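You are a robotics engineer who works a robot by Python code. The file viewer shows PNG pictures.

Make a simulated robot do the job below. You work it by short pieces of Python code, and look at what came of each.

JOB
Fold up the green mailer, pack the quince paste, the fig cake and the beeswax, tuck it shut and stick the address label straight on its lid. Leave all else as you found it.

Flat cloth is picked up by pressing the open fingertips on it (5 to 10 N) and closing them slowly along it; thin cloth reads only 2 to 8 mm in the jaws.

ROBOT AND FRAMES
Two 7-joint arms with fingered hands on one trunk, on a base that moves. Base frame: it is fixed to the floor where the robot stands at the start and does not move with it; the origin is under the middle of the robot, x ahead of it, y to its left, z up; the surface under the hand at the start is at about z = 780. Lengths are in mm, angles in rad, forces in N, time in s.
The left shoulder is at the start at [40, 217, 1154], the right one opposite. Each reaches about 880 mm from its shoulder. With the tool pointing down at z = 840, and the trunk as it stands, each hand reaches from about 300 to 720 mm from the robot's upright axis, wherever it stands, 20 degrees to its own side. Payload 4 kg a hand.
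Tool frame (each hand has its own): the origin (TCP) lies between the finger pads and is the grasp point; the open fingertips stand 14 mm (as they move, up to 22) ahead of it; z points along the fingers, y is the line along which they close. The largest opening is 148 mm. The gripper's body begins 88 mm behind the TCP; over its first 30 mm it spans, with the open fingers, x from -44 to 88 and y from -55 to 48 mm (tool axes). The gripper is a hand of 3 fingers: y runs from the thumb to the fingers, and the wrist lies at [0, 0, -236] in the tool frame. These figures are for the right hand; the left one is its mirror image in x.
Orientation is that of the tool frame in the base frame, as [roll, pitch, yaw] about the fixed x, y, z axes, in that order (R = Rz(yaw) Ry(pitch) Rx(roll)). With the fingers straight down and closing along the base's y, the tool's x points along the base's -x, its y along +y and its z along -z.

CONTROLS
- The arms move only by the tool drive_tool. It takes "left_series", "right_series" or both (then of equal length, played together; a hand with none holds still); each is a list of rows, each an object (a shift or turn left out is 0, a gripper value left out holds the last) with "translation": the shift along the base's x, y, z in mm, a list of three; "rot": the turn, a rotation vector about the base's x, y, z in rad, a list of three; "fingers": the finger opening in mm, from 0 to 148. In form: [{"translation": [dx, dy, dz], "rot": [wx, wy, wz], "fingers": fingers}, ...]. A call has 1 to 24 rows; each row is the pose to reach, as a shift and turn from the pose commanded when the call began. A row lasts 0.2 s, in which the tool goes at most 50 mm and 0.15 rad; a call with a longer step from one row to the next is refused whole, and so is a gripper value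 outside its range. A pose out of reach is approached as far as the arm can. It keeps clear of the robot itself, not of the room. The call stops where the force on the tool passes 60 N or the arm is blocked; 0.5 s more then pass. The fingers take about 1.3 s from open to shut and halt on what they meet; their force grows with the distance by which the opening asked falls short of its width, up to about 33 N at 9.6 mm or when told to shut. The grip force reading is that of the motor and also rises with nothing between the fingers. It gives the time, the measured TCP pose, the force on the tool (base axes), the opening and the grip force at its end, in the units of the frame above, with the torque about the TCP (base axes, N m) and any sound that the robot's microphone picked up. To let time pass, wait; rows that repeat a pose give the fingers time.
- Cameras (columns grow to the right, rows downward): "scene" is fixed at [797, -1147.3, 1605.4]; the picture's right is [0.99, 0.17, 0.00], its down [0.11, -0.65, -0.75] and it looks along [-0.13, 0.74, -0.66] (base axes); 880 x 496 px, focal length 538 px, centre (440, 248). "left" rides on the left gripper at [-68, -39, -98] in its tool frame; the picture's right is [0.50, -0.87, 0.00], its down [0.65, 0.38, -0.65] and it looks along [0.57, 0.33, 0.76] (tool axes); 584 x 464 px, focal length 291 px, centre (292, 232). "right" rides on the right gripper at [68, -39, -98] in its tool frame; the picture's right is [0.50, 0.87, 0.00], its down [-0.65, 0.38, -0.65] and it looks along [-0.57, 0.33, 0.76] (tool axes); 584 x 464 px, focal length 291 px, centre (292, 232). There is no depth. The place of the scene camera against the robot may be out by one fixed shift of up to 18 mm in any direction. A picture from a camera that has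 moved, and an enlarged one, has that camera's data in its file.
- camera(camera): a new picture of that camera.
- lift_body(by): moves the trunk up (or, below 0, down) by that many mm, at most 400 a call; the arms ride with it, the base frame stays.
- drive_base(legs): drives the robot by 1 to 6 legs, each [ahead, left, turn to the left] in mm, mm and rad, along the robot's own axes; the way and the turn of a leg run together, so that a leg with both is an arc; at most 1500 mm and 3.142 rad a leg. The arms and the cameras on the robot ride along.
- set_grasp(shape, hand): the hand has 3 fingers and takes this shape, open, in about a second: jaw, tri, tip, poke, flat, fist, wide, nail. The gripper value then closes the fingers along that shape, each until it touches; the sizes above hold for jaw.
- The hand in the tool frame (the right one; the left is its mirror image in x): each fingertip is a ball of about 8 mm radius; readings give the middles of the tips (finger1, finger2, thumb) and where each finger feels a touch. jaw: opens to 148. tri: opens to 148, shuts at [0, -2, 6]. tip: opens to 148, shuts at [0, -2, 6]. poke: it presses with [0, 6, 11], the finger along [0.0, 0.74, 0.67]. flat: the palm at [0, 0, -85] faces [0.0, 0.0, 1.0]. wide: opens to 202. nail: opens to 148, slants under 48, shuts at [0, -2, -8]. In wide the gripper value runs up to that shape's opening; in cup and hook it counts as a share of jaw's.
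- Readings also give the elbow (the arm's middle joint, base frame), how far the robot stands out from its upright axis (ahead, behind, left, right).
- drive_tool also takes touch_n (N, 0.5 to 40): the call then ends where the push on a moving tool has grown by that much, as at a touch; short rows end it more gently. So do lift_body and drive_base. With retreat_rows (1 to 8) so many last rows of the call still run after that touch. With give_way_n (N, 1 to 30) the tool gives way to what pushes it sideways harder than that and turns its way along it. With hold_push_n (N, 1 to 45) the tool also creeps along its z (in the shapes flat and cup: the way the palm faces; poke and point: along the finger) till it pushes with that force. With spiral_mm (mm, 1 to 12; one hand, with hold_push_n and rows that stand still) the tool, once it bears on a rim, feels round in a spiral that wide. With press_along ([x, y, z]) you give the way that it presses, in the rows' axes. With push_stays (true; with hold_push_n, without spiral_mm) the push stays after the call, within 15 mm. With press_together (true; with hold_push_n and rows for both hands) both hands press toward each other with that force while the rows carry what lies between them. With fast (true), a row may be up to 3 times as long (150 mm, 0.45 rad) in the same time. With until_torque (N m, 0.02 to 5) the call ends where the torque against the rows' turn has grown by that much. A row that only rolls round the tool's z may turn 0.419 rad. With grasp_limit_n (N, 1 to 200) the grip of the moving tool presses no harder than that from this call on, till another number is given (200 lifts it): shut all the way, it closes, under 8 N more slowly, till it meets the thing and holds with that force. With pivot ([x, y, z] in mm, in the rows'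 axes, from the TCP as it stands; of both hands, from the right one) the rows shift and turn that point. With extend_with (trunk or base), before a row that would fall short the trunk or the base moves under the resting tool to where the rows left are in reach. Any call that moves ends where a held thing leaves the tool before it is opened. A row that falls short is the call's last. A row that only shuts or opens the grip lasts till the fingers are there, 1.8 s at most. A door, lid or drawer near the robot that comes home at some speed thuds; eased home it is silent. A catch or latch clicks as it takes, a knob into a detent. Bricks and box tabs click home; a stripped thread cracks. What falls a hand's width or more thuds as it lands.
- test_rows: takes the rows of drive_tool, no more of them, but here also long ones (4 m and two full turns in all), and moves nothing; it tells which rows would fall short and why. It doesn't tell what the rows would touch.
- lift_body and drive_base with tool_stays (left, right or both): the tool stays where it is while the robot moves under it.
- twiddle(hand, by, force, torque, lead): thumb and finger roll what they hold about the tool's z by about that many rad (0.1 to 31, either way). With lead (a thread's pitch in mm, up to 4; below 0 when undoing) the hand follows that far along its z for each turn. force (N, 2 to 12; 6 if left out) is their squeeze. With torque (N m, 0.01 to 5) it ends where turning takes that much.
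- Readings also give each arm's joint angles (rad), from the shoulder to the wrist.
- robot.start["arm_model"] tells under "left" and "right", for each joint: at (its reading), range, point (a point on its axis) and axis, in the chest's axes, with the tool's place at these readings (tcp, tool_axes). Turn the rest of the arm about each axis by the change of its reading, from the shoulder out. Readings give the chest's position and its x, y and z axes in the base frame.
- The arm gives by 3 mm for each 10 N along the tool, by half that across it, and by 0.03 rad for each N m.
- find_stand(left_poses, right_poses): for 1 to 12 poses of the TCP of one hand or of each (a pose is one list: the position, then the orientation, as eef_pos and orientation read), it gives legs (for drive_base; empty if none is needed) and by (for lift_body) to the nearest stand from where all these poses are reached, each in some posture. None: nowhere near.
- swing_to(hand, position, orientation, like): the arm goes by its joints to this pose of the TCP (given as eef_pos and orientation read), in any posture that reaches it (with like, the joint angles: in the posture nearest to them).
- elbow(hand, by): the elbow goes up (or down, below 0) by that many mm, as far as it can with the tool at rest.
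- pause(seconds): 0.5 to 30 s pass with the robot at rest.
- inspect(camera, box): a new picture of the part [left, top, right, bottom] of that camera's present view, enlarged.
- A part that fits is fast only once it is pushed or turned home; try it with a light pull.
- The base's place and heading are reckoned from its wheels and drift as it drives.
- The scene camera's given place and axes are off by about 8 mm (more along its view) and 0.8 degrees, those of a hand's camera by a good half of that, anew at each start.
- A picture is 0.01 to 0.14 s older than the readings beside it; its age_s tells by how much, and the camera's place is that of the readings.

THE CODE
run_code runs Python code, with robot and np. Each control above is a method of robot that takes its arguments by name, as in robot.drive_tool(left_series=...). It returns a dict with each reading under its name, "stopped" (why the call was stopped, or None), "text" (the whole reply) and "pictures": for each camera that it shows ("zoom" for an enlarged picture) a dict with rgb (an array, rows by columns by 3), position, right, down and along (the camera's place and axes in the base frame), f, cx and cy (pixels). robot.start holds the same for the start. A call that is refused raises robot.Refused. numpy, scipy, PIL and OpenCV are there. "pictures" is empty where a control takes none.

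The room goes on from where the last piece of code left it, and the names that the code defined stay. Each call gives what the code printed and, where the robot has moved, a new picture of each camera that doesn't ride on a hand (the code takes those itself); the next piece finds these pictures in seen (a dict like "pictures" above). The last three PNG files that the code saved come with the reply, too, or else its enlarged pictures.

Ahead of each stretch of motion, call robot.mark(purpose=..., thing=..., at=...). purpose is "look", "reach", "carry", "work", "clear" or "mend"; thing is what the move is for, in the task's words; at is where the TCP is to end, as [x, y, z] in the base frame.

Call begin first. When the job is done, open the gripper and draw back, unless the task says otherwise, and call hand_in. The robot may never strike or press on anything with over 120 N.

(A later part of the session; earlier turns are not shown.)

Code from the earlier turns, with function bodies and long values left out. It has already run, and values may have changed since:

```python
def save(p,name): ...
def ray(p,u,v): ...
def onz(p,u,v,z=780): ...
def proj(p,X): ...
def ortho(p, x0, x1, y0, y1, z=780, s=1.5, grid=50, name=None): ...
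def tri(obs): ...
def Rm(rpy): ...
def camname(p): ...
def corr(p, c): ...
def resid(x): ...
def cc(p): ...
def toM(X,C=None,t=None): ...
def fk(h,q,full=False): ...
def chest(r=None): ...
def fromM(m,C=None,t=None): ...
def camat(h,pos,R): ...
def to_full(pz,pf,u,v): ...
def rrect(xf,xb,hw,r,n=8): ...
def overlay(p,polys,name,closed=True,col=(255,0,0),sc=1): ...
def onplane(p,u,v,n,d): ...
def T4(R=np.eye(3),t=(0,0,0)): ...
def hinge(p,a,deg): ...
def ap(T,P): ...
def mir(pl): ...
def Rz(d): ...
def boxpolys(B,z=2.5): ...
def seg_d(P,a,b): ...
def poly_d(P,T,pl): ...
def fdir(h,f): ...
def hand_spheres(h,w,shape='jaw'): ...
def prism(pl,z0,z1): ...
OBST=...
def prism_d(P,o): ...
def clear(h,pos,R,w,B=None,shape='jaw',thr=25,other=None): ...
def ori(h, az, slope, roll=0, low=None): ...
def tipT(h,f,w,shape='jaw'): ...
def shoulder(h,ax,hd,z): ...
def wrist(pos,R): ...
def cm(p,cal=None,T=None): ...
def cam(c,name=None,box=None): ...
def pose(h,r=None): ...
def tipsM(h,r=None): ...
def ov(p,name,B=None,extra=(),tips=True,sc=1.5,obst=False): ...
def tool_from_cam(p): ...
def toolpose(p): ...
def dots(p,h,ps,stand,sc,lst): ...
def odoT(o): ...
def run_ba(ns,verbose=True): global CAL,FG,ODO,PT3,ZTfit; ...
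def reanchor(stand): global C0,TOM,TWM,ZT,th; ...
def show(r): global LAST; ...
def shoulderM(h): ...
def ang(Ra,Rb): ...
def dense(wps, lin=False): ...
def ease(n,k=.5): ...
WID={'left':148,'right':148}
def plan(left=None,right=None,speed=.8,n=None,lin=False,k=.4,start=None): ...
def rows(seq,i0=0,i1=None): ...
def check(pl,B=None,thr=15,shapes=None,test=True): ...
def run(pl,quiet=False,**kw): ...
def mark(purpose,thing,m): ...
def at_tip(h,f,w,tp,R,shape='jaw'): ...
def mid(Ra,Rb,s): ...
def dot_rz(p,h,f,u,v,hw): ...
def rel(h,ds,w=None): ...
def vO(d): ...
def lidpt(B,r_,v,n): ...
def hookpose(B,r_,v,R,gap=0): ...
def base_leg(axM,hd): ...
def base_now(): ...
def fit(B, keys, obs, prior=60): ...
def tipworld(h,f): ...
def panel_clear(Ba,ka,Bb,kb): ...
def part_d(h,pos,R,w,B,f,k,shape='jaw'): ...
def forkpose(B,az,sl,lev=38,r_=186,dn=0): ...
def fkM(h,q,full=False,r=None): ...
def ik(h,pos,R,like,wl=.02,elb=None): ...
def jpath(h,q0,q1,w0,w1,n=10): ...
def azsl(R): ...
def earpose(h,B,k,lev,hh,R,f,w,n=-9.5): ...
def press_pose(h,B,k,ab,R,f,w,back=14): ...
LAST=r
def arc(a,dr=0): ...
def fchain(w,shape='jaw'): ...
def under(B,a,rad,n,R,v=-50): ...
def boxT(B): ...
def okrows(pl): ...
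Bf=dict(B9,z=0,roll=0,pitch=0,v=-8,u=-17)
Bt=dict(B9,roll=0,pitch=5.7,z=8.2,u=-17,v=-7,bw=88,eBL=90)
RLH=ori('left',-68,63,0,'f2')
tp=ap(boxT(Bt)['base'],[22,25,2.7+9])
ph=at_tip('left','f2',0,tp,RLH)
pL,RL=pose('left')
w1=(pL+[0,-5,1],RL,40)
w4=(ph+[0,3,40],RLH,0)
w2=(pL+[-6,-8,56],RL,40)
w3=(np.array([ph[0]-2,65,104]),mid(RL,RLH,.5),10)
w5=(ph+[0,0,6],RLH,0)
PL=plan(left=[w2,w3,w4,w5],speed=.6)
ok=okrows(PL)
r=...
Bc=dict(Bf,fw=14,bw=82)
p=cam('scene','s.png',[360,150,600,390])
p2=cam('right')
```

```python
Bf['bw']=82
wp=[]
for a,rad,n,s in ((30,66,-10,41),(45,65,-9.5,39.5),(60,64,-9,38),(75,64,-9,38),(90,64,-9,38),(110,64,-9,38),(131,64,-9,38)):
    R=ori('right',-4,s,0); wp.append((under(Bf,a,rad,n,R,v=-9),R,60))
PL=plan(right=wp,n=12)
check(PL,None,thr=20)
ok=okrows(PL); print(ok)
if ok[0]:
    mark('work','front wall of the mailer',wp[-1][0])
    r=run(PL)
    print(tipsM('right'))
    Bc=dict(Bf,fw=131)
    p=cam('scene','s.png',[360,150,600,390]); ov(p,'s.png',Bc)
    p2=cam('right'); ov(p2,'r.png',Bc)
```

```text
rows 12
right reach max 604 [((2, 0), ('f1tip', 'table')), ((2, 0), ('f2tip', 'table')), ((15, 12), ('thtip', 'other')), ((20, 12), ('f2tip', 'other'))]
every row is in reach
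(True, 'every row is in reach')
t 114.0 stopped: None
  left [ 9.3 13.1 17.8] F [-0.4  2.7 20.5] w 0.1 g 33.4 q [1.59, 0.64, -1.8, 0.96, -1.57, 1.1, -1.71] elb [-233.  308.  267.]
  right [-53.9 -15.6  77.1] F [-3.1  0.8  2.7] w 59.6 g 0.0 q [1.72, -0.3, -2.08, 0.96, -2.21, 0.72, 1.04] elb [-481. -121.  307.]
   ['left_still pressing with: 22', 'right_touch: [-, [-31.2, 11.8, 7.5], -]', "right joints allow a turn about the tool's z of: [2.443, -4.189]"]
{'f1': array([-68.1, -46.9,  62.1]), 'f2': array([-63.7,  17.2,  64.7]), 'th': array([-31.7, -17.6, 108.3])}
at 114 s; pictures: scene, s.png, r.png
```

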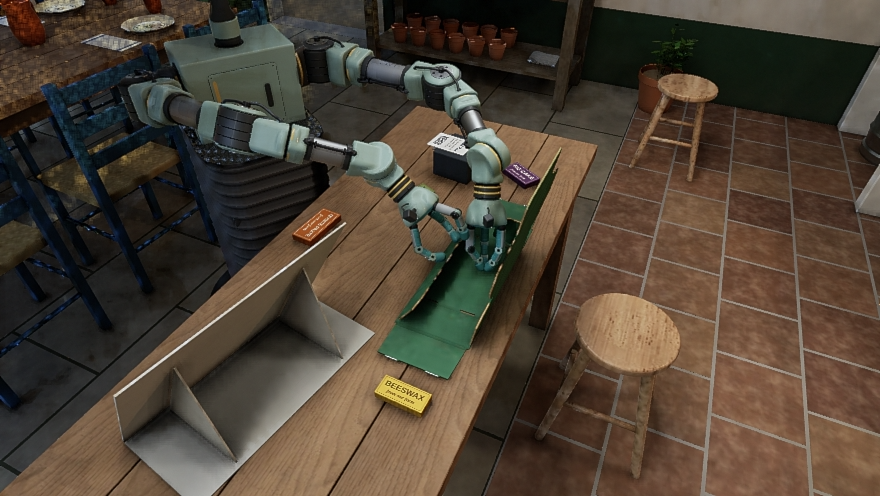

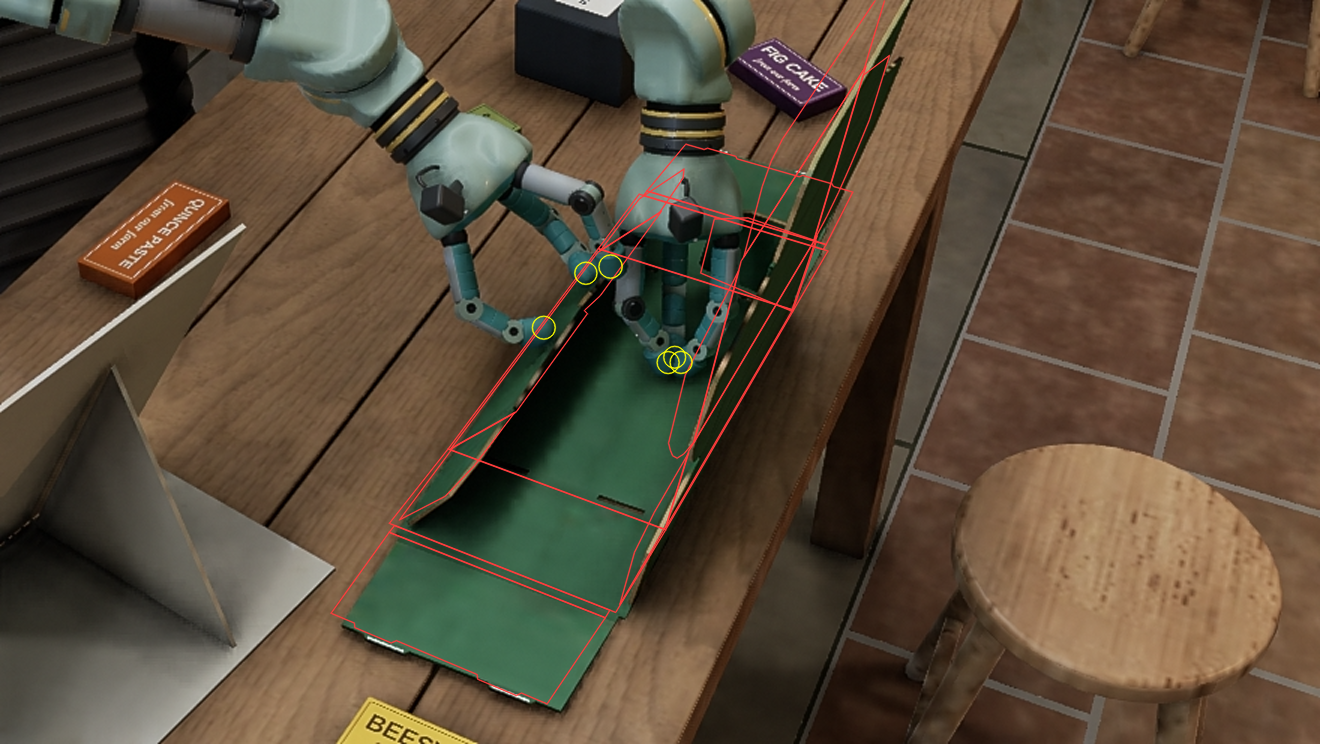

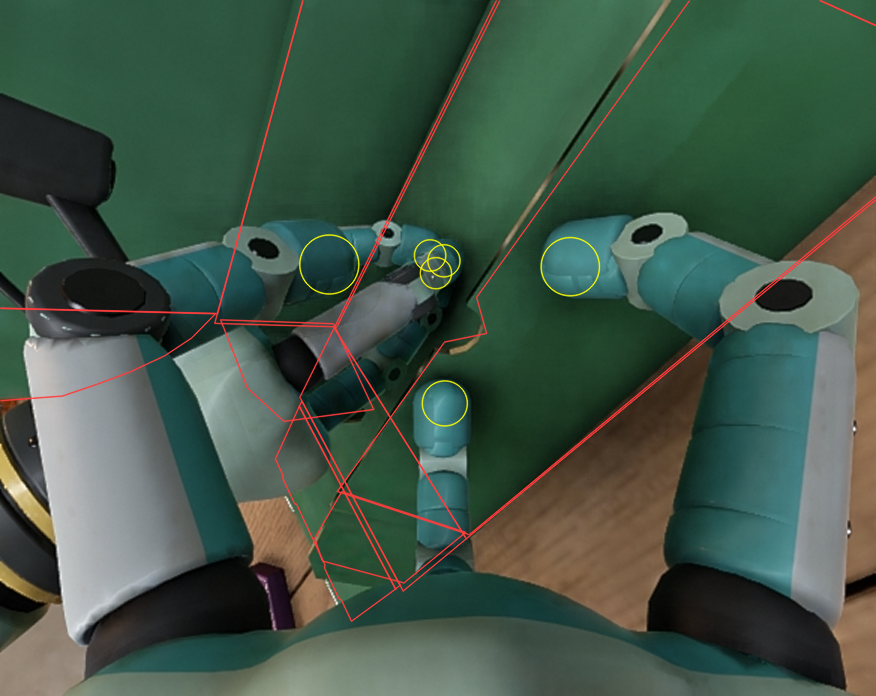

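```python
obs=[(p,1.5,'iR',(-75,-288),(343,626)),(p,1.5,'iR',(75,-288),(563,710)),(p,1.5,'eFR',(-141.5,-198),(451,495)),(p,1.5,'eFR',(-86,-197),(412,521)),(p,1.5,'sR',(82,-204.5),(628,615)),(p2,1.5,'fw',(-160,-11),(470,302)),(p2,1.5,'fw',(-160,11),(440,352))]
Bn=fit(Bc,['u','v','yaw','fw'],obs); print(Bn)
```

```text
{'u': -13.0, 'v': -7.8, 'yaw': -0.6, 'fw': 124.7} res [ 0.9 -3.4  1.  -1.4 -1.9 -1.  -2.5  2.2  0.9 -0.1  0.8  0.2 -0.5 -1.8]
{'u': -13.024059016064617, 'v': -7.7671365133256876, 'yaw': -0.6336272130147372, 'fw': 124.66794719561675, 'bw': 82, 'eFL': 0.0, 'eFR': 0.0, 'eBL': 92, 'eBR': 0.0, 'sL': 0.0, 'pL': 0.0, 'iL': 0.0, 'sR': 2.549294594670996, 'pR': 0.0, 'iR': 0.0, 'lid': 1.5847917626211505, 'wL': -2, 'wR': -0.44557092639941304, 'tuck': 0.0, 'z': 0, 'roll': 0, 'pitch': 0}
at 114 s; pictures: none, as the robot has not moved
```

```python
for w in (0,30,60,100,148): print(w,[tuple(np.round(c)) for c in fchain(w)])
print(OBST)
B10=dict(Bn,fw=85)
def pinch(h,B,k,ab,R,shape):
    c=fchain(0,shape)[3]
    return ap(boxT(B)[k],list(ab)+[1.5])-R@np.array([0,-2.,c[1]])
for s in (55,58,62,66):
  for v_ in (-25,-45):
    R=ori('right',-1,s,0); pp=pinch('right',B10,'fw',(-82-57,v_),R,'nail')
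    PL=plan(right=[(under(Bn,105,64,-9,ori('right',-4,38,0),v=-9),ori('right',-4,38,0),60),(pp,R,60),(pp+[4,0,24],R,60)])
    print(s,v_,pp,round(np.linalg.norm(wrist(pp,R)-shoulderM('right'))),okrows(PL))
```

```text
0 [(np.float64(38.0), np.float64(-90.0)), (np.float64(40.0), np.float64(-38.0)), (np.float64(19.0), np.float64(-12.0)), (np.float64(8.0), np.float64(6.0))]
30 [(np.float64(38.0), np.float64(-90.0)), (np.float64(48.0), np.float64(-41.0)), (np.float64(33.0), np.float64(-13.0)), (np.float64(23.0), np.float64(6.0))]
60 [(np.float64(38.0), np.float64(-90.0)), (np.float64(55.0), np.float64(-43.0)), (np.float64(47.0), np.float64(-14.0)), (np.float64(38.0), np.float64(6.0))]
100 [(np.float64(38.0), np.float64(-90.0)), (np.float64(63.0), np.float64(-46.0)), (np.float64(64.0), np.float64(-15.0)), (np.float64(58.0), np.float64(6.0))]
148 [(np.float64(38.0), np.float64(-90.0)), (np.float64(67.0), np.float64(-47.0)), (np.float64(79.0), np.float64(-15.0)), (np.float64(82.0), np.float64(6.0))]
{'soap': (array([[-255.,  244.],
       [-211.,  225.],
       [-244.,  147.],
       [-288.,  166.]]), 0, 20), 'disp': (array([[-292.,  322.],
       [-155.,  307.],
       [-141.,  428.],
       [-280.,  443.]]), 0, 79), 'fig': (array([[-88., 409.],
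       [-59., 452.],
       [ 25., 399.],
       [ -3., 354.]]), 0, 20), 'wax': (array([[ -48., -383.],
       [ -46., -343.],
       [  48., -346.],
       [  47., -387.]]), 0, 20), 'quince': (array([[-448.,  -80.],
       [-437.,   38.],
       [-382.,   33.],
       [-392.,  -85.]]), 0, 20), 'bbase': (array([[-120., -257.],
       [-307., -226.],
       [-384., -632.],
       [-197., -665.]]), 0, 4), 'table': (array([[-490.,  690.],
       [ 129.,  672.],
       [ 131., -900.],
       [-492., -900.]]), -60, 0)}
55 -25 [-97.3 -31.9  50.6] 608 (True, 'every row is in reach')
55 -45 [-97.5 -51.9  50.6] 608 (True, 'every row is in reach')
58 -25 [-97.7 -31.8  50.4] 618 (True, 'every row is in reach')
58 -45 [-97.9 -51.8  50.4] 618 (True, 'every row is in reach')
62 -25 [-98.3 -31.8  50.3] 632 (True, 'every row is in reach')
62 -45 [-98.5 -51.8  50.3] 631 (True, 'every row is in reach')
66 -25 [-98.8 -31.8  50.2] 646 (False, 'right hand would fall short: row 6 (row 6: joint 2 at its end (1 is at the shoulder); short by 13.0 mm and 0.017 rad; no clear posture reaches the last pose from here; it does with the base 100.0 mm a')
66 -45 [-99.1 -51.8  50.2] 645 (False, 'right hand would fall short: row 6 (row 6: joint 2 at its end (1 is at the shoulder); short by 8.0 mm and 0.0 rad; no clear posture reaches the last pose from here; it does with the base 100.0 mm ahea')
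at 114 s; pictures: scene
```

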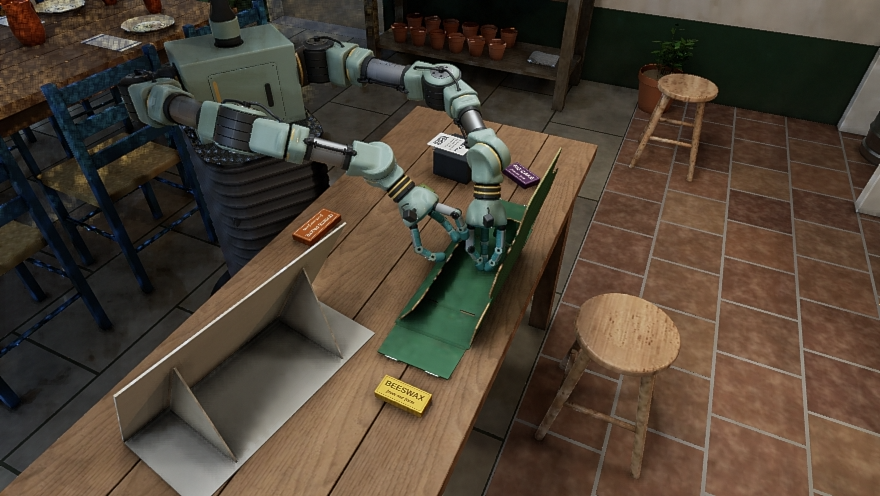

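```python
RP=ori('right',-1,61,0); B10=dict(Bn,fw=85)
pp=pinch('right',B10,'fw',(-82-57,-38),RP,'nail')
Ra=ori('right',-4,39,0); Rb=ori('right',-3,46,0)
wp=[(under(Bn,105,64,-9,Ra,v=-9),Ra,60),(under(Bn,84,62,-12,Rb,v=-15),Rb,58),(pp,RP,44)]
PL=plan(right=wp,speed=.65)
check(PL,B10,thr=14)
for i,(p_,R,w) in enumerate(PL['right']): print(i,p_,round(w),[c for c in clear('right',p_,R,w,B10,'nail',8)][:3])
ok=okrows(PL)
if ok[0]:
    mark('reach','front wall of the mailer, to hold it',pp)
    r=run(PL)
    p=cam('scene','s.png',[360,150,600,390]); ov(p,'s.png',B10)
    p2=cam('right'); ov(p2,'r.png',B10)
```

```text
rows 5
right reach max 628 [((-10, 0), ('f1', 'fw')), ((-10, 0), ('f2', 'fw')), ((2, 2), ('f2tip', 'fw')), ((4, 2), ('f1tip', 'fw'))]
every row is in reach
0 [-53.9 -15.6  77.1] 60 [(-10, 'f1', 'fw'), (-10, 'f2', 'fw')]
1 [-77.8 -16.9  80.5] 60 [(-9, 'f2', 'fw'), (-8, 'f1', 'fw')]
2 [-100.3  -21.3   75.8] 58 [(2, 'f2tip', 'fw'), (4, 'f1tip', 'fw')]
3 [-101.1  -28.4   68.2] 53 [(5, 'f2tip', 'fw'), (6, 'f1tip', 'fw')]
4 [-100.1  -37.1   58.7] 48 [(5, 'f2tip', 'fw'), (6, 'f1tip', 'fw')]
5 [-98.3 -44.8  50.3] 44 [(4, 'f1tip', 'fw'), (4, 'f2tip', 'fw')]
t 116.0 stopped: None
  left [ 9.4 13.2 17.8] F [-0.9  3.4 20.5] w 0.1 g 33.0 q [1.59, 0.64, -1.8, 0.96, -1.57, 1.1, -1.71] elb [-232.  308.  269.]
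  right [-96.8 -44.6  45.6] F [-0.5  1.1 -0.1] w 43.2 g 0.0 q [1.69, -0.32, -2.01, 0.7, -1.65, 1.06, 0.2] elb [-479. -113.  295.]
   ['left_still pressing with: 22', "right joints allow a turn about the tool's z of: [2.793, -3.142]"]
at 116 s; pictures: scene, s.png, r.png
```

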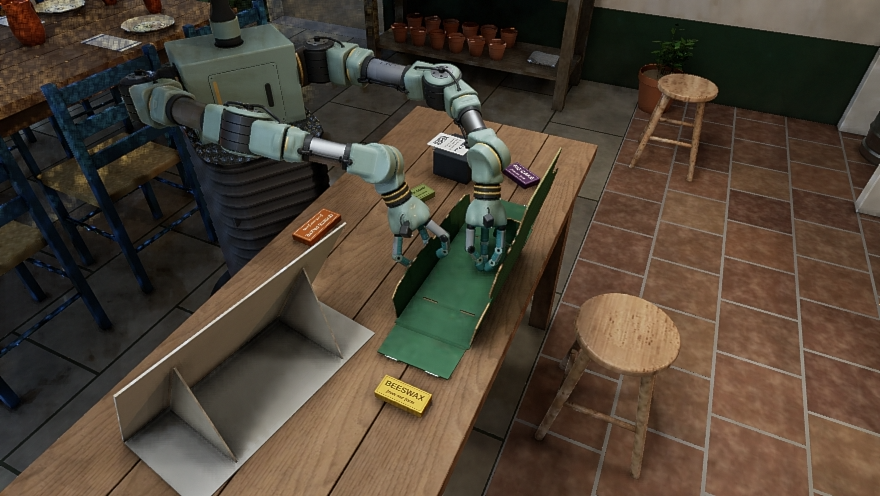

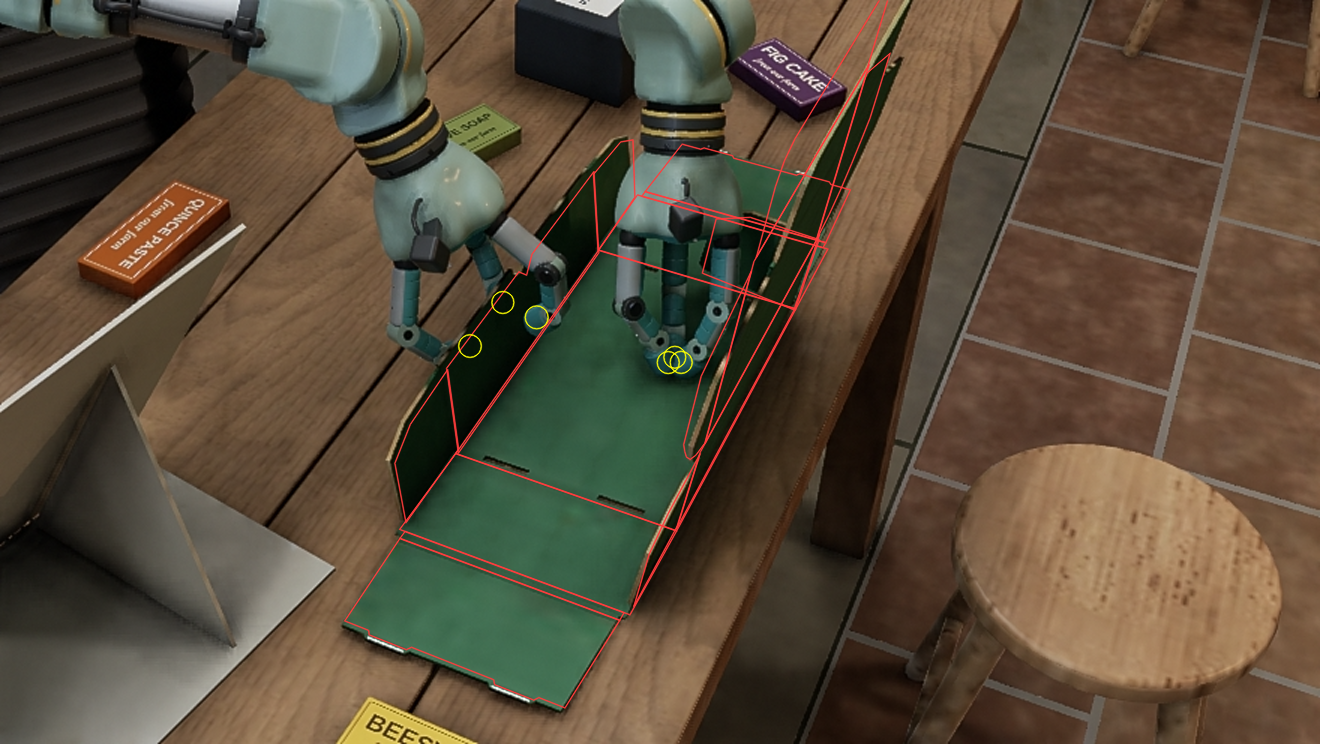

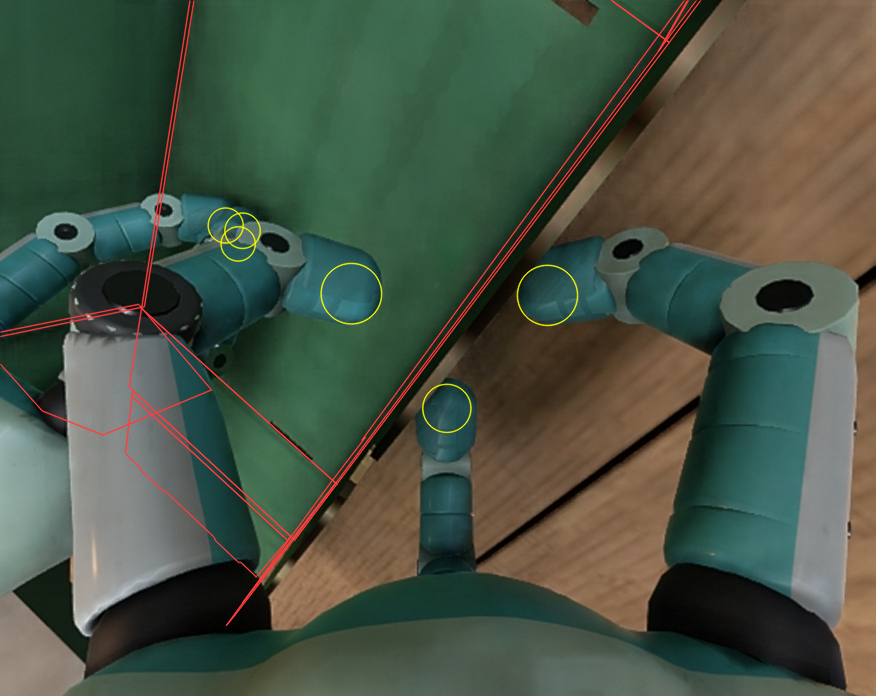

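```python
mark('work','front wall of the mailer, held',pose('right')[0])
r=robot.drive_tool(right_series=rel('right',[[0,0,0]],0),grasp_limit_n=30); WID['right']=0; show(r)
r=robot.drive_tool(right_series=rel('right',[[0,0,-1],[0,0,-2],[0,0,-2]]),hold_push_n=10,press_along=[0,0,-1],push_stays=True); show(r)
print(tipsM('right'))
p=cam('scene','s.png',[360,150,600,390]); ov(p,'s.png',B10)
p2=cam('right'); ov(p2,'r.png',B10)
```

```text
t 118.2 stopped: None
  left [ 9.3 13.1 17.8] F [-0.3  3.2 21.4] w 0.1 g 33.6 q [1.59, 0.64, -1.8, 0.96, -1.57, 1.1, -1.71] elb [-232.  308.  269.]
  right [-97.5 -45.6  44.5] F [-4.9 -0.5  0.7] w 6.7 g 29.3 q [1.69, -0.32, -2.01, 0.7, -1.65, 1.06, 0.2] elb [-478. -113.  302.]
   ['left_mean force: [0.43, 3.18, 21.34]', 'left_still pressing with: 22', 'right_mean force: [-1.68, 0.35, -0.16]', 'right_touch: [[0.8, 1.7, -4.4], [-0.3, 1.6, -5.7], [-0.4, -9.4, -10.0]]', "right joints allow a turn about the tool's z of: [2.793, -3.142]"]
t 119.7 stopped: None
  left [ 9.3 13.1 17.8] F [ 1.1  2.5 20.6] w 0.1 g 32.5 q [1.59, 0.64, -1.79, 0.95, -1.57, 1.1, -1.72] elb [-234.  307.  268.]
  right [-98.8 -46.4  42.8] F [-6.6 -0.3 11.4] w 6.2 g 30.2 q [1.68, -0.32, -2.01, 0.69, -1.65, 1.06, 0.19] elb [-478. -111.  295.]
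   ['left_still pressing with: 22', 'right_still pressing with: 10', 'right_touch: [[0.5, 2.5, -4.4], [-1.3, 3.4, -4.1], [-0.5, -9.7, -9.5]]', "right joints allow a turn about the tool's z of: [2.793, -3.142]"]
{'f1': array([-107. ,  -51.6,   50. ]), 'f2': array([-106.9,  -40.3,   50. ]), 'th': array([-90.5, -46.9,  56.1])}
at 120 s; pictures: scene, s.png, r.png
```

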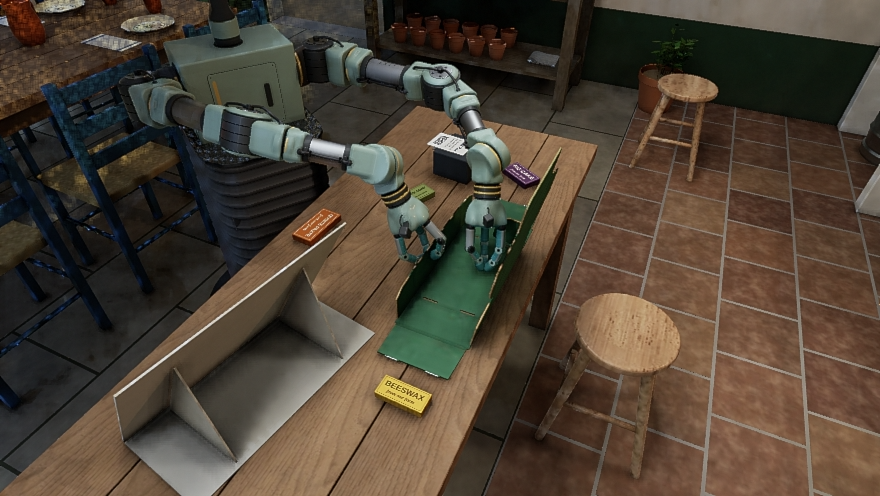

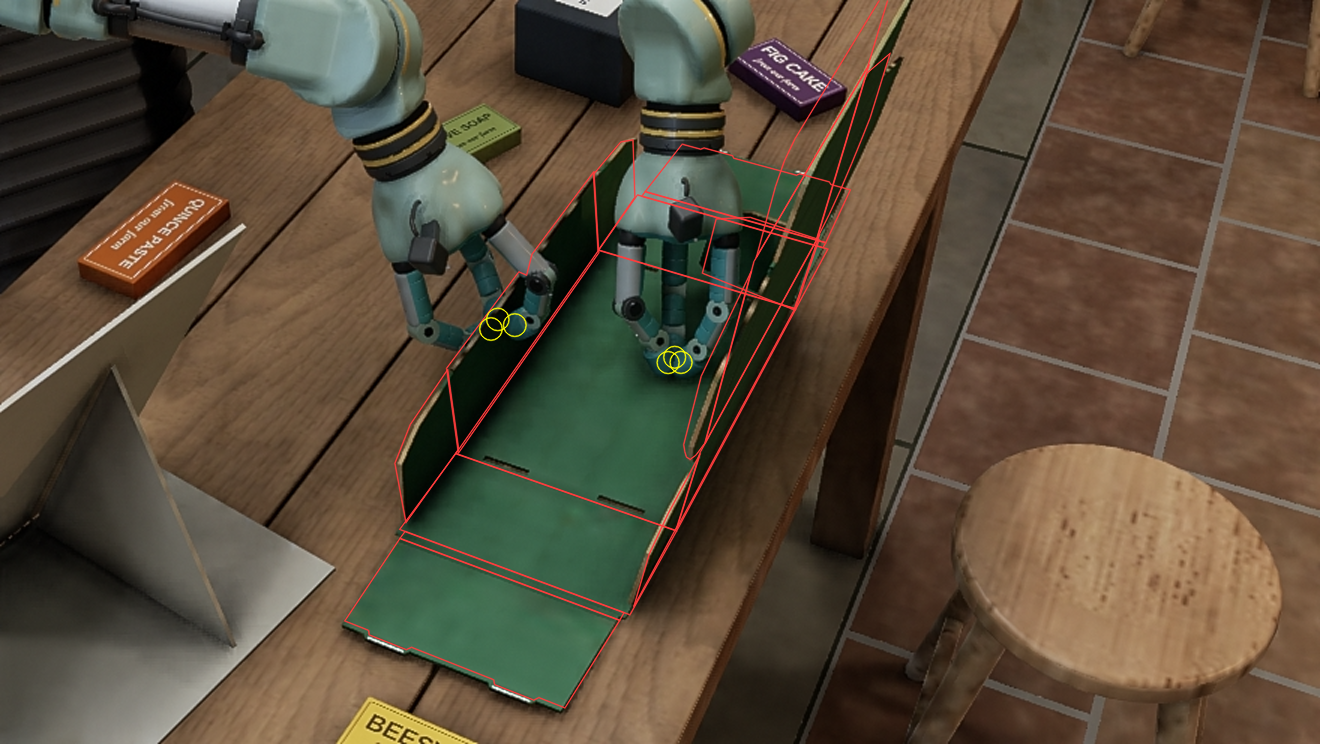

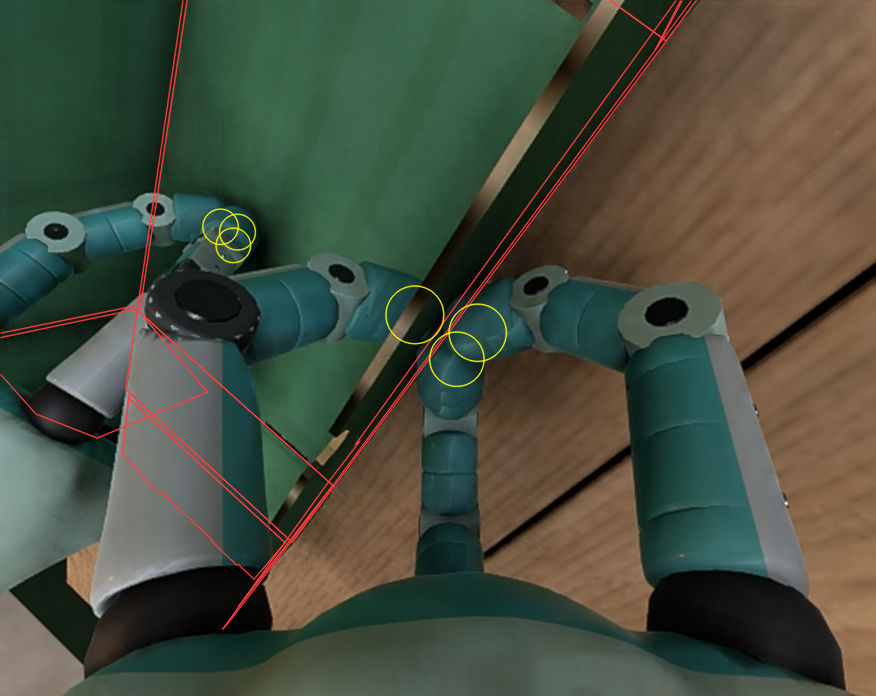

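```python
B10=dict(Bn,fw=87)
othR=('right',*pose('right'),6,'nail')
def ear_eval(h,B,k,Rs,f,w,hh,lev,es=(0,30,60,90,122),oth=None):
    worst=(99,); reach=0
    for i,e in enumerate(es):
        R=mid(Rs[0],Rs[1],i/(len(es)-1)); Be=dict(B,**{k:e})
        pos=earpose(h,Be,k,lev,hh,R,f,w,n=-8)
        reach=max(reach,np.linalg.norm(wrist(pos,R)-shoulderM(h)))
        for c in clear(h,pos,R,w,Be,'jaw',30,oth):
            if c[1].startswith(f) and c[2]==k:
                if c[0]<-2.5: worst=min(worst,(c[0],e)+c[1:])
                continue
            worst=min(worst,(c[0],e)+c[1:])
    return worst,round(reach)
res=[]
import itertools
for (az0,az1),sl,roll,w,hh in itertools.product(((-30,-70),(-45,-70),(-60,-60),(-70,-70),(-45,-85)),(40,50,60),(0,20,40,60),(60,90),(50,62)):
    Rs=[ori('left',az0,sl,roll),ori('left',az1,sl,roll)]
    res.append((*ear_eval('left',B10,'eFL',Rs,'f2',w,hh,48,oth=othR),az0,az1,sl,roll,w,hh))
for r_ in sorted(res,reverse=True)[:25]: print(r_)
```

```text
((99,), 543, -45, -85, 40, 60, 90, 62)
((27, 122, 'f2', 'fw'), 525, -30, -70, 50, 60, 90, 62)
((26, 122, 'f2', 'fw'), 507, -30, -70, 40, 60, 90, 62)
((26, 122, 'f2', 'fw'), 507, -45, -70, 40, 60, 90, 62)
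((26, 122, 'f2', 'fw'), 507, -70, -70, 40, 60, 90, 62)
((26, 30, 'thtip', 'fw'), 525, -70, -70, 50, 60, 90, 62)
((25, 0, 'thtip', 'fw'), 508, -30, -70, 40, 60, 90, 50)
((24, 30, 'thtip', 'fw'), 508, -70, -70, 40, 60, 90, 50)
((24, 0, 'thtip', 'fw'), 553, -45, -85, 50, 60, 90, 62)
((24, 0, 'thtip', 'fw'), 525, -45, -70, 50, 60, 90, 62)
((23, 90, 'f1tip', 'eBL'), 522, -30, -70, 40, 40, 90, 62)
((22, 122, 'f2', 'fw'), 510, -60, -60, 50, 60, 90, 62)
((22, 90, 'f1tip', 'eBL'), 522, -45, -70, 40, 40, 90, 62)
((22, 0, 'thtip', 'fw'), 544, -45, -85, 40, 60, 90, 50)
((22, 0, 'thtip', 'fw'), 508, -45, -70, 40, 60, 90, 50)
((21, 90, 'f1tip', 'eBL'), 561, -45, -85, 40, 40, 90, 62)
((20, 122, 'f2', 'fw'), 486, -60, -60, 40, 60, 90, 50)
((20, 122, 'f2', 'fw'), 485, -60, -60, 40, 60, 90, 62)
((20, 90, 'f1tip', 'eBL'), 526, -30, -70, 50, 60, 90, 50)
((20, 90, 'f1tip', 'eBL'), 522, -70, -70, 40, 40, 90, 62)
((19, 30, 'thtip', 'fw'), 479, -60, -60, 40, 60, 60, 62)
((18, 122, 'f2', 'fw'), 530, -60, -60, 50, 0, 90, 62)
((18, 122, 'f2', 'fw'), 498, -60, -60, 40, 40, 90, 62)
((18, 60, 'f1tip', 'eBL'), 549, -30, -70, 60, 60, 90, 62)
((18, 30, 'thtip', 'fw'), 502, -70, -70, 40, 60, 60, 62)
at 120 s; pictures: none, as the robot has not moved
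```

```python
RE2=ori('left',-65,50,60); we=76
print(ear_eval('left',B10,'eFL',[RE2,RE2],'f2',we,55,50,oth=othR))
e0=earpose('left',B10,'eFL',50,55,RE2,'f2',we,n=-17)
pL,RL=pose('left'); print(pL,e0)
off=np.array([0,2,13.])
wA=(pL+[-8,10,45],RL,10)
wB=(np.array([-45,85,128]),mid(RL,RE2,.6),50)
wC=(e0+[2,-4,50],RE2,we)
wD=(e0,RE2,we)
PL=plan(left=[wA,wB,wC,wD],speed=.6)
check(PL,B10,thr=14)
for i,(p_,R,w) in enumerate(PL['left']): print(i,p_,round(w),[c for c in clear('left',p_,R,w,B10,'jaw',14,othR)][:3])
```

```text
((12, 30, 'thtip', 'fw'), 516)
[ 9.3 13.1 17.8] [-101.2  135.9   89.6]
rows 10
left reach max 606 [((-3, 0), ('f2tip', 'base')), ((0, 0), ('f2tip', 'table')), ((2, 0), ('f1tip', 'base')), ((2, 0), ('thtip', 'base')), ((5, 0), ('f1tip', 'table')), ((5, 0), ('thtip', 'table')), ((8, 10), ('f2tip', 'eFL'))]
every row is in reach
0 [ 9.3 13.1 17.8] 0 [(-3, 'f2tip', 'base'), (0, 'f2tip', 'table'), (2, 'f1tip', 'base')]
1 [ 6.9 16.  37.8] 4 []
2 [ 2.  22.2 60.3] 9 []
3 [-6.6 34.1 83.1] 20 []
4 [-20.4  53.9 106.2] 32 []
5 [-37.8  76.7 123.9] 45 []
6 [-60.6  99.6 132.7] 57 []
7 [-89.3 123.1 138.2] 68 []
8 [-99.7 132.8 138.4] 76 []
9 [-100.9  135.2  116.8] 76 [(9, 'f2tip', 'eFL')]
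10 [-101.2  135.9   89.6] 76 [(8, 'f2tip', 'eFL')]
at 120 s; pictures: scene
```

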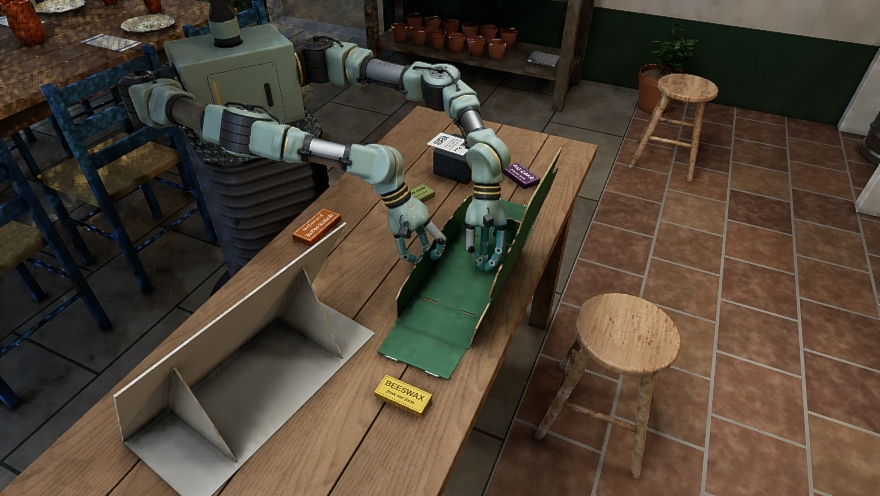

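```python
e0=earpose('left',B10,'eFL',50,56,RE2,'f2',we,n=-21)
off=np.array([0,0,11.])
wC=(e0+[2,-4,50],RE2,we); wD=(e0,RE2,we)
PL=plan(left=[(w_[0]+off,w_[1],w_[2]) for w_ in (wA,wB,wC,wD)],speed=.6)
ok=okrows(PL); print(ok)
if ok[0]:
    mark('reach','left front ear of the mailer',e0)
    r=run(PL); print(e0,tipsM('left'))
    p=cam('scene','s.png',[360,150,600,390]); ov(p,'s.png',B10)
    p2=cam('left'); ov(p2,'l.png',B10)
```

```text
(True, 'every row is in reach')
t 122.9 stopped: None
  left [-106.3  136.5   84. ] F [ 0.3 -0.7  1. ] w 75.5 g 0.1 q [1.74, 1.25, -1.8, 1.89, -1.85, 0.94, -1.19] elb [-294.  521.  291.]
  right [-96.1 -45.5  35.1] F [-4.3 -0.5  9.3] w 4.5 g 30.2 q [1.67, -0.31, -2.02, 0.71, -1.67, 1.03, 0.23] elb [-478. -116.  295.]
   ['right_still pressing with: 10', 'right_touch: [-, -, [1.6, -6.0, -4.1]]', "left joints allow a turn about the tool's z of: [1.745, -4.189]"]
[-105.3  136.    90.4] {'f1': array([-61.5, 134.2,  93. ]), 'f2': array([-119.4,  165.2,   51.2]), 'th': array([-133. ,   99.6,   94.2])}
at 123 s; pictures: scene, s.png, l.png
```

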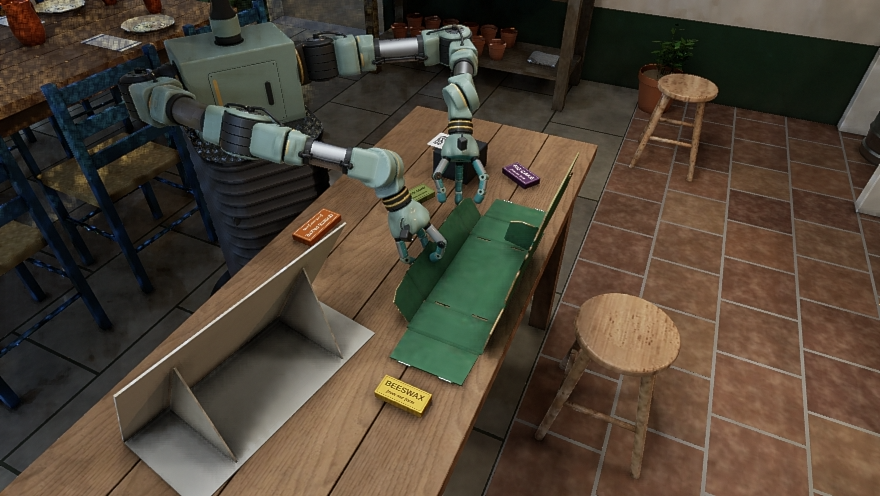

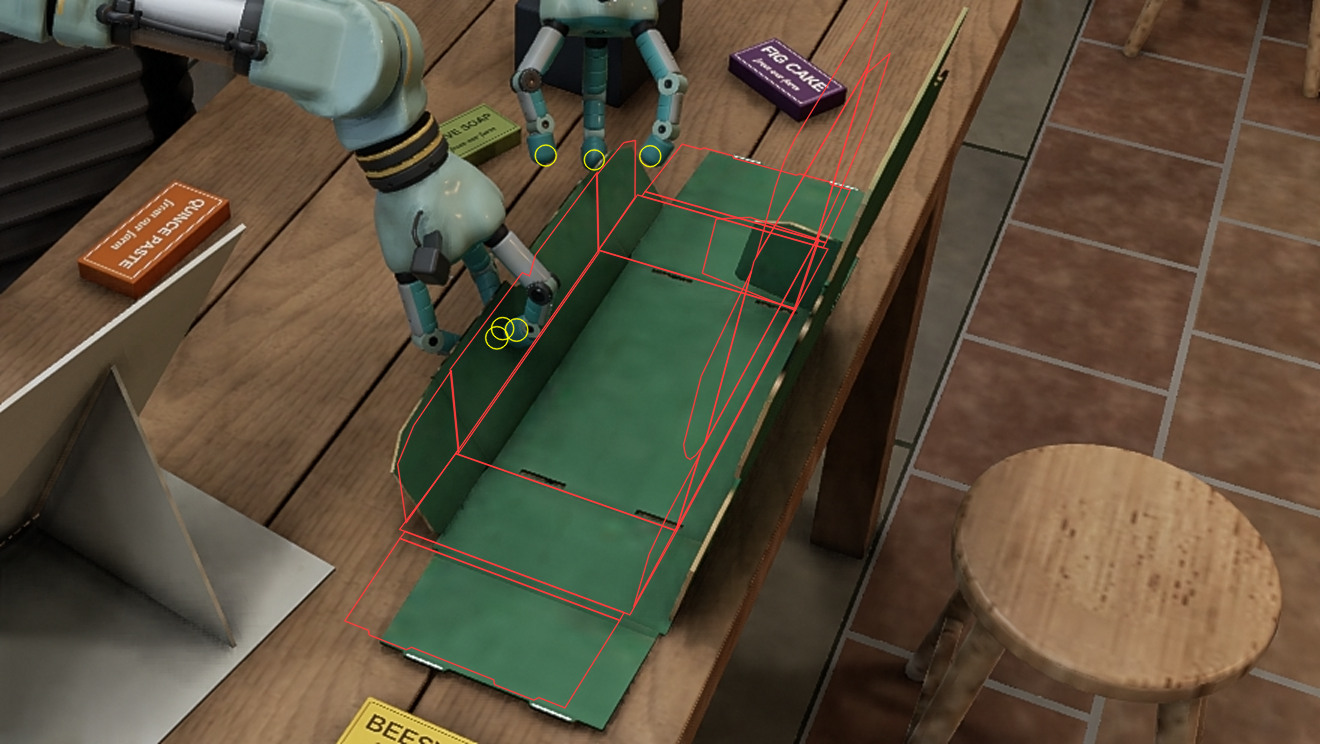

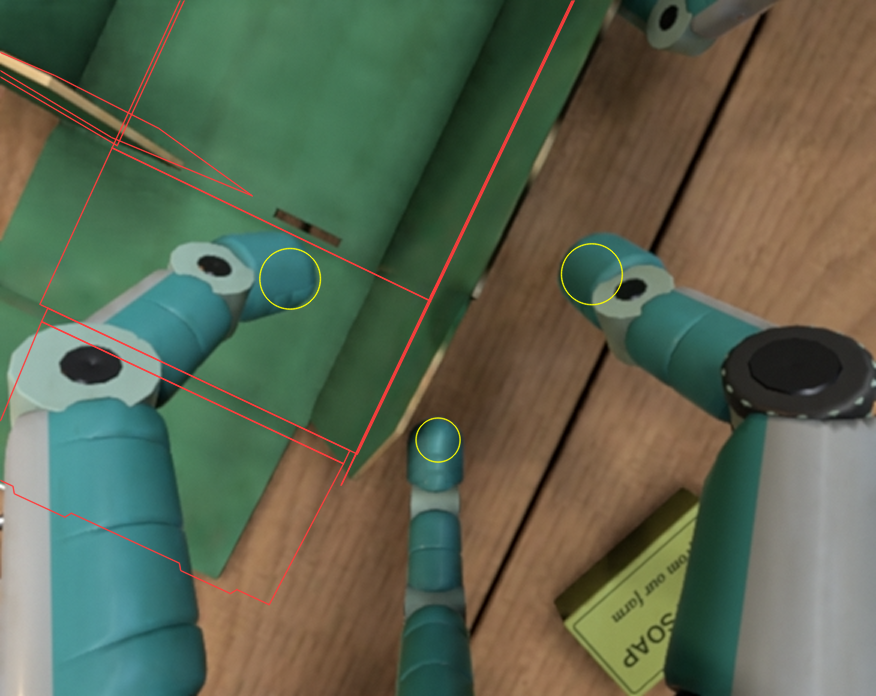

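```python
obs=[(p,1.5,'iR',(-75,-288),(381,642)),(p,1.5,'iR',(75,-288),(604,729)),(p,1.5,'iL',(-75,288),(709,152)),(p,1.5,'eFR',(-141.5,-198),(392,471)),(p,1.5,'eFR',(-86,-197),(433,533)),(p2,1.5,'iL',(-75,288),(219,576)),(p2,1.5,'eFL',(-141.5,198),(352,476))]
B11=fit(dict(B10,u=15,fw=60),['u','v','yaw','fw'],obs)
ov(p,'s.png',B11); ov(p2,'l.png',B11)
print(LAST['text'])
print(base_now(),shoulderM('left'),shoulderM('right'))
```

```text
{'u': 13.3, 'v': -9.9, 'yaw': -0.7, 'fw': 58.3} res [-1.  -3.1 -0.5 -1.8  0.8  0.8  0.6  1.5  2.1  2.   0.3  0.5  0.4 -0.6]
time_s: 122.9
left_eef_pos: [685.6, -79.5, 863.2]
left_orientation: [-2.747, 0.574, 2.396]
left_wrist_force: [0.1, -0.7, 1.0]
left_ft_torque: [0.01, 0.0, 0.01]
left_width: 75.5
left_grip_force: 0.1
left_shape: jaw
left_fingertips: [[-39.0, 23.3, 6.0], [38.9, 23.0, 5.4], [-0.5, -46.2, 6.4]]
left_joint angles: [1.744, 1.255, -1.801, 1.894, -1.855, 0.942, -1.189]
left_elbow: [599.9, 339.7, 1070.7]
right_eef_pos: [650.0, -258.2, 814.3]
right_orientation: [-2.633, -0.008, -1.843]
right_wrist_force: [-4.3, 0.6, 9.3]
right_still pressing with: 10
right_ft_torque: [-0.04, -0.06, 0.0]
right_width: 4.5
right_grip_force: 30.2
right_shape: nail
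right_fingertips: [[4.6, 2.9, -9.1], [-5.9, 3.4, -9.6], [-0.1, -13.0, -10.4]]
right_touch: [-, -, [1.6, -6.0, -4.1]]
right_joint angles: [1.669, -0.314, -2.019, 0.712, -1.665, 1.028, 0.227]
right_elbow: [262.1, -231.2, 1073.8]
left joints allow a turn about the tool's z of: [1.745, -4.189]
trunk travel left (down, up): [-219.0, 287.0]
robot x, y, heading: [63.5, 102.0, -0.838]
stands out: [704.0, 276.0, 627.0, 284.0]
chest position: [70.8, 103.8, 1054.2]
chest axes: [[0.6702, -0.7422, -0.0027], [0.7422, 0.6702, -0.002], [0.0033, -0.0007, 1.0]]
(array([-754. ,  156.7]), np.float64(-33.54120388765628)) [-599.1  321.9  275.4] [-837.9  -39.6  276.3]
at 123 s; pictures: s.png, l.png
```

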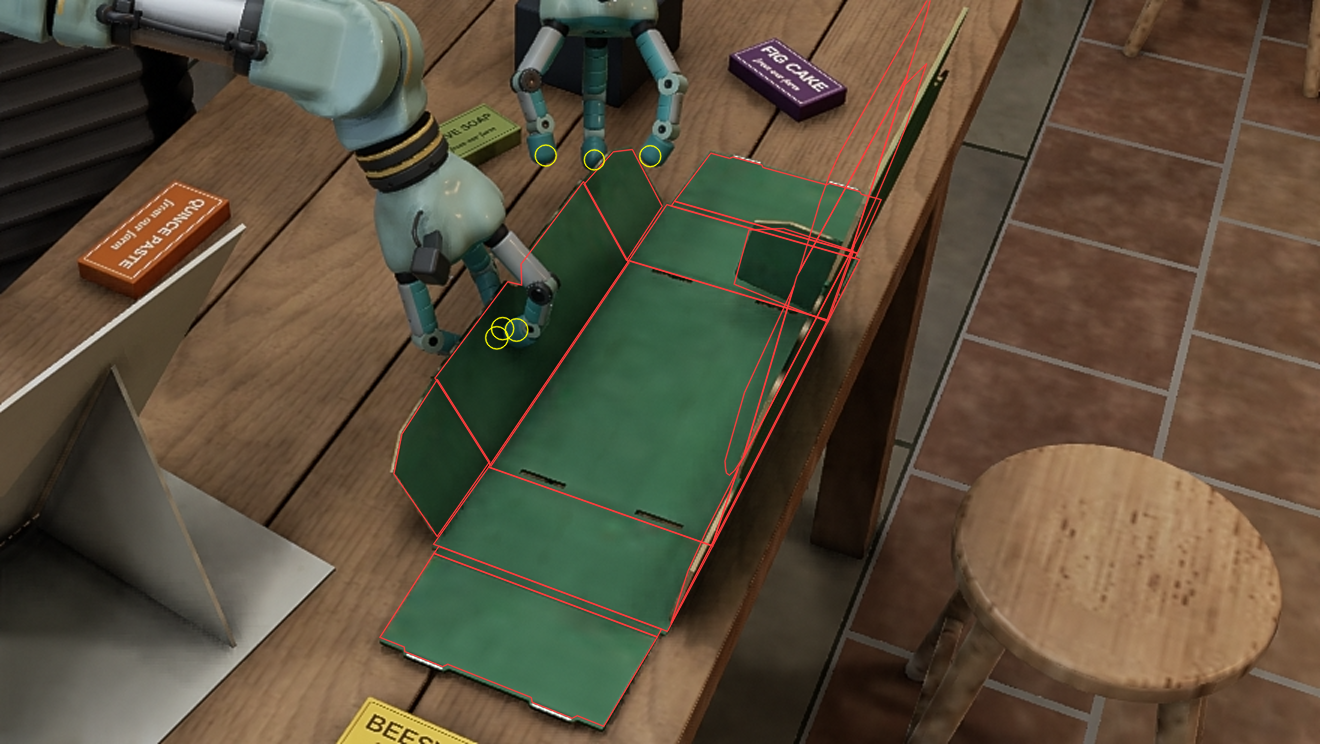

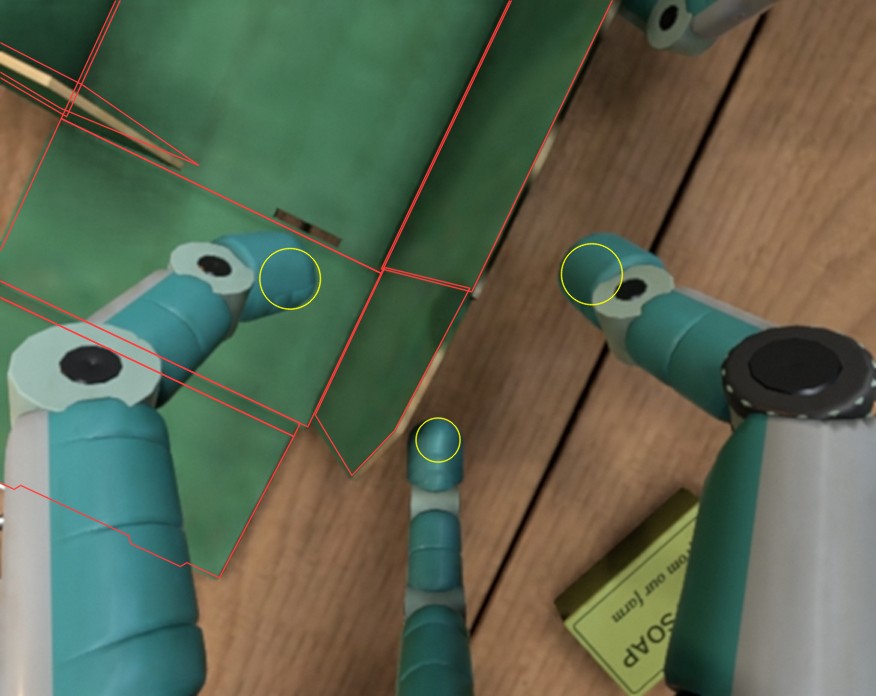

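```python
B11['bw']=77
leg=base_leg((-748,80),-6); print(leg)
mark('mend','front wall of the mailer: stand square to hold it from above',pose('right')[0])
r=robot.drive_base(legs=[leg],tool_stays='both'); show(r)
print(base_now(),shoulderM('left'),shoulderM('right'))
p=cam('scene','s.png',[360,150,600,390]); ov(p,'s.png',B11)
p2=cam('left'); ov(p2,'l.png',B11,obst=True)
p3=cam('right'); ov(p3,'r.png',B11,obst=True)
```

```text
[31.952248564233784, -70.8415243056622, 0.4806846878026645]
t 127.5 stopped: None
  left [-103.7  129.4   83.3] F [0.  0.  0.8] w 75.5 g 0.0 q [1.62, 0.7, -1.69, 1.51, -1.59, 0.96, -1.6] elb [-357.  467.  294.]
  right [-98.  -52.5  33.6] F [-1.7  2.8  7.1] w 3.9 g 29.6 q [1.86, 0.21, -2.21, 1.46, -2.02, 0.99, 1.05] elb [-389. -229.  365.]
   ['right_still pressing with: 10', 'right_touch: [-, -, [0.1, -6.2, -2.8]]']
(array([-744.5,   79.7]), np.float64(-6.7840748550468355)) [-680.6  294.4  281.5] [-731.5 -135.8  282.1]
at 128 s; pictures: scene, s.png, l.png, r.png
```

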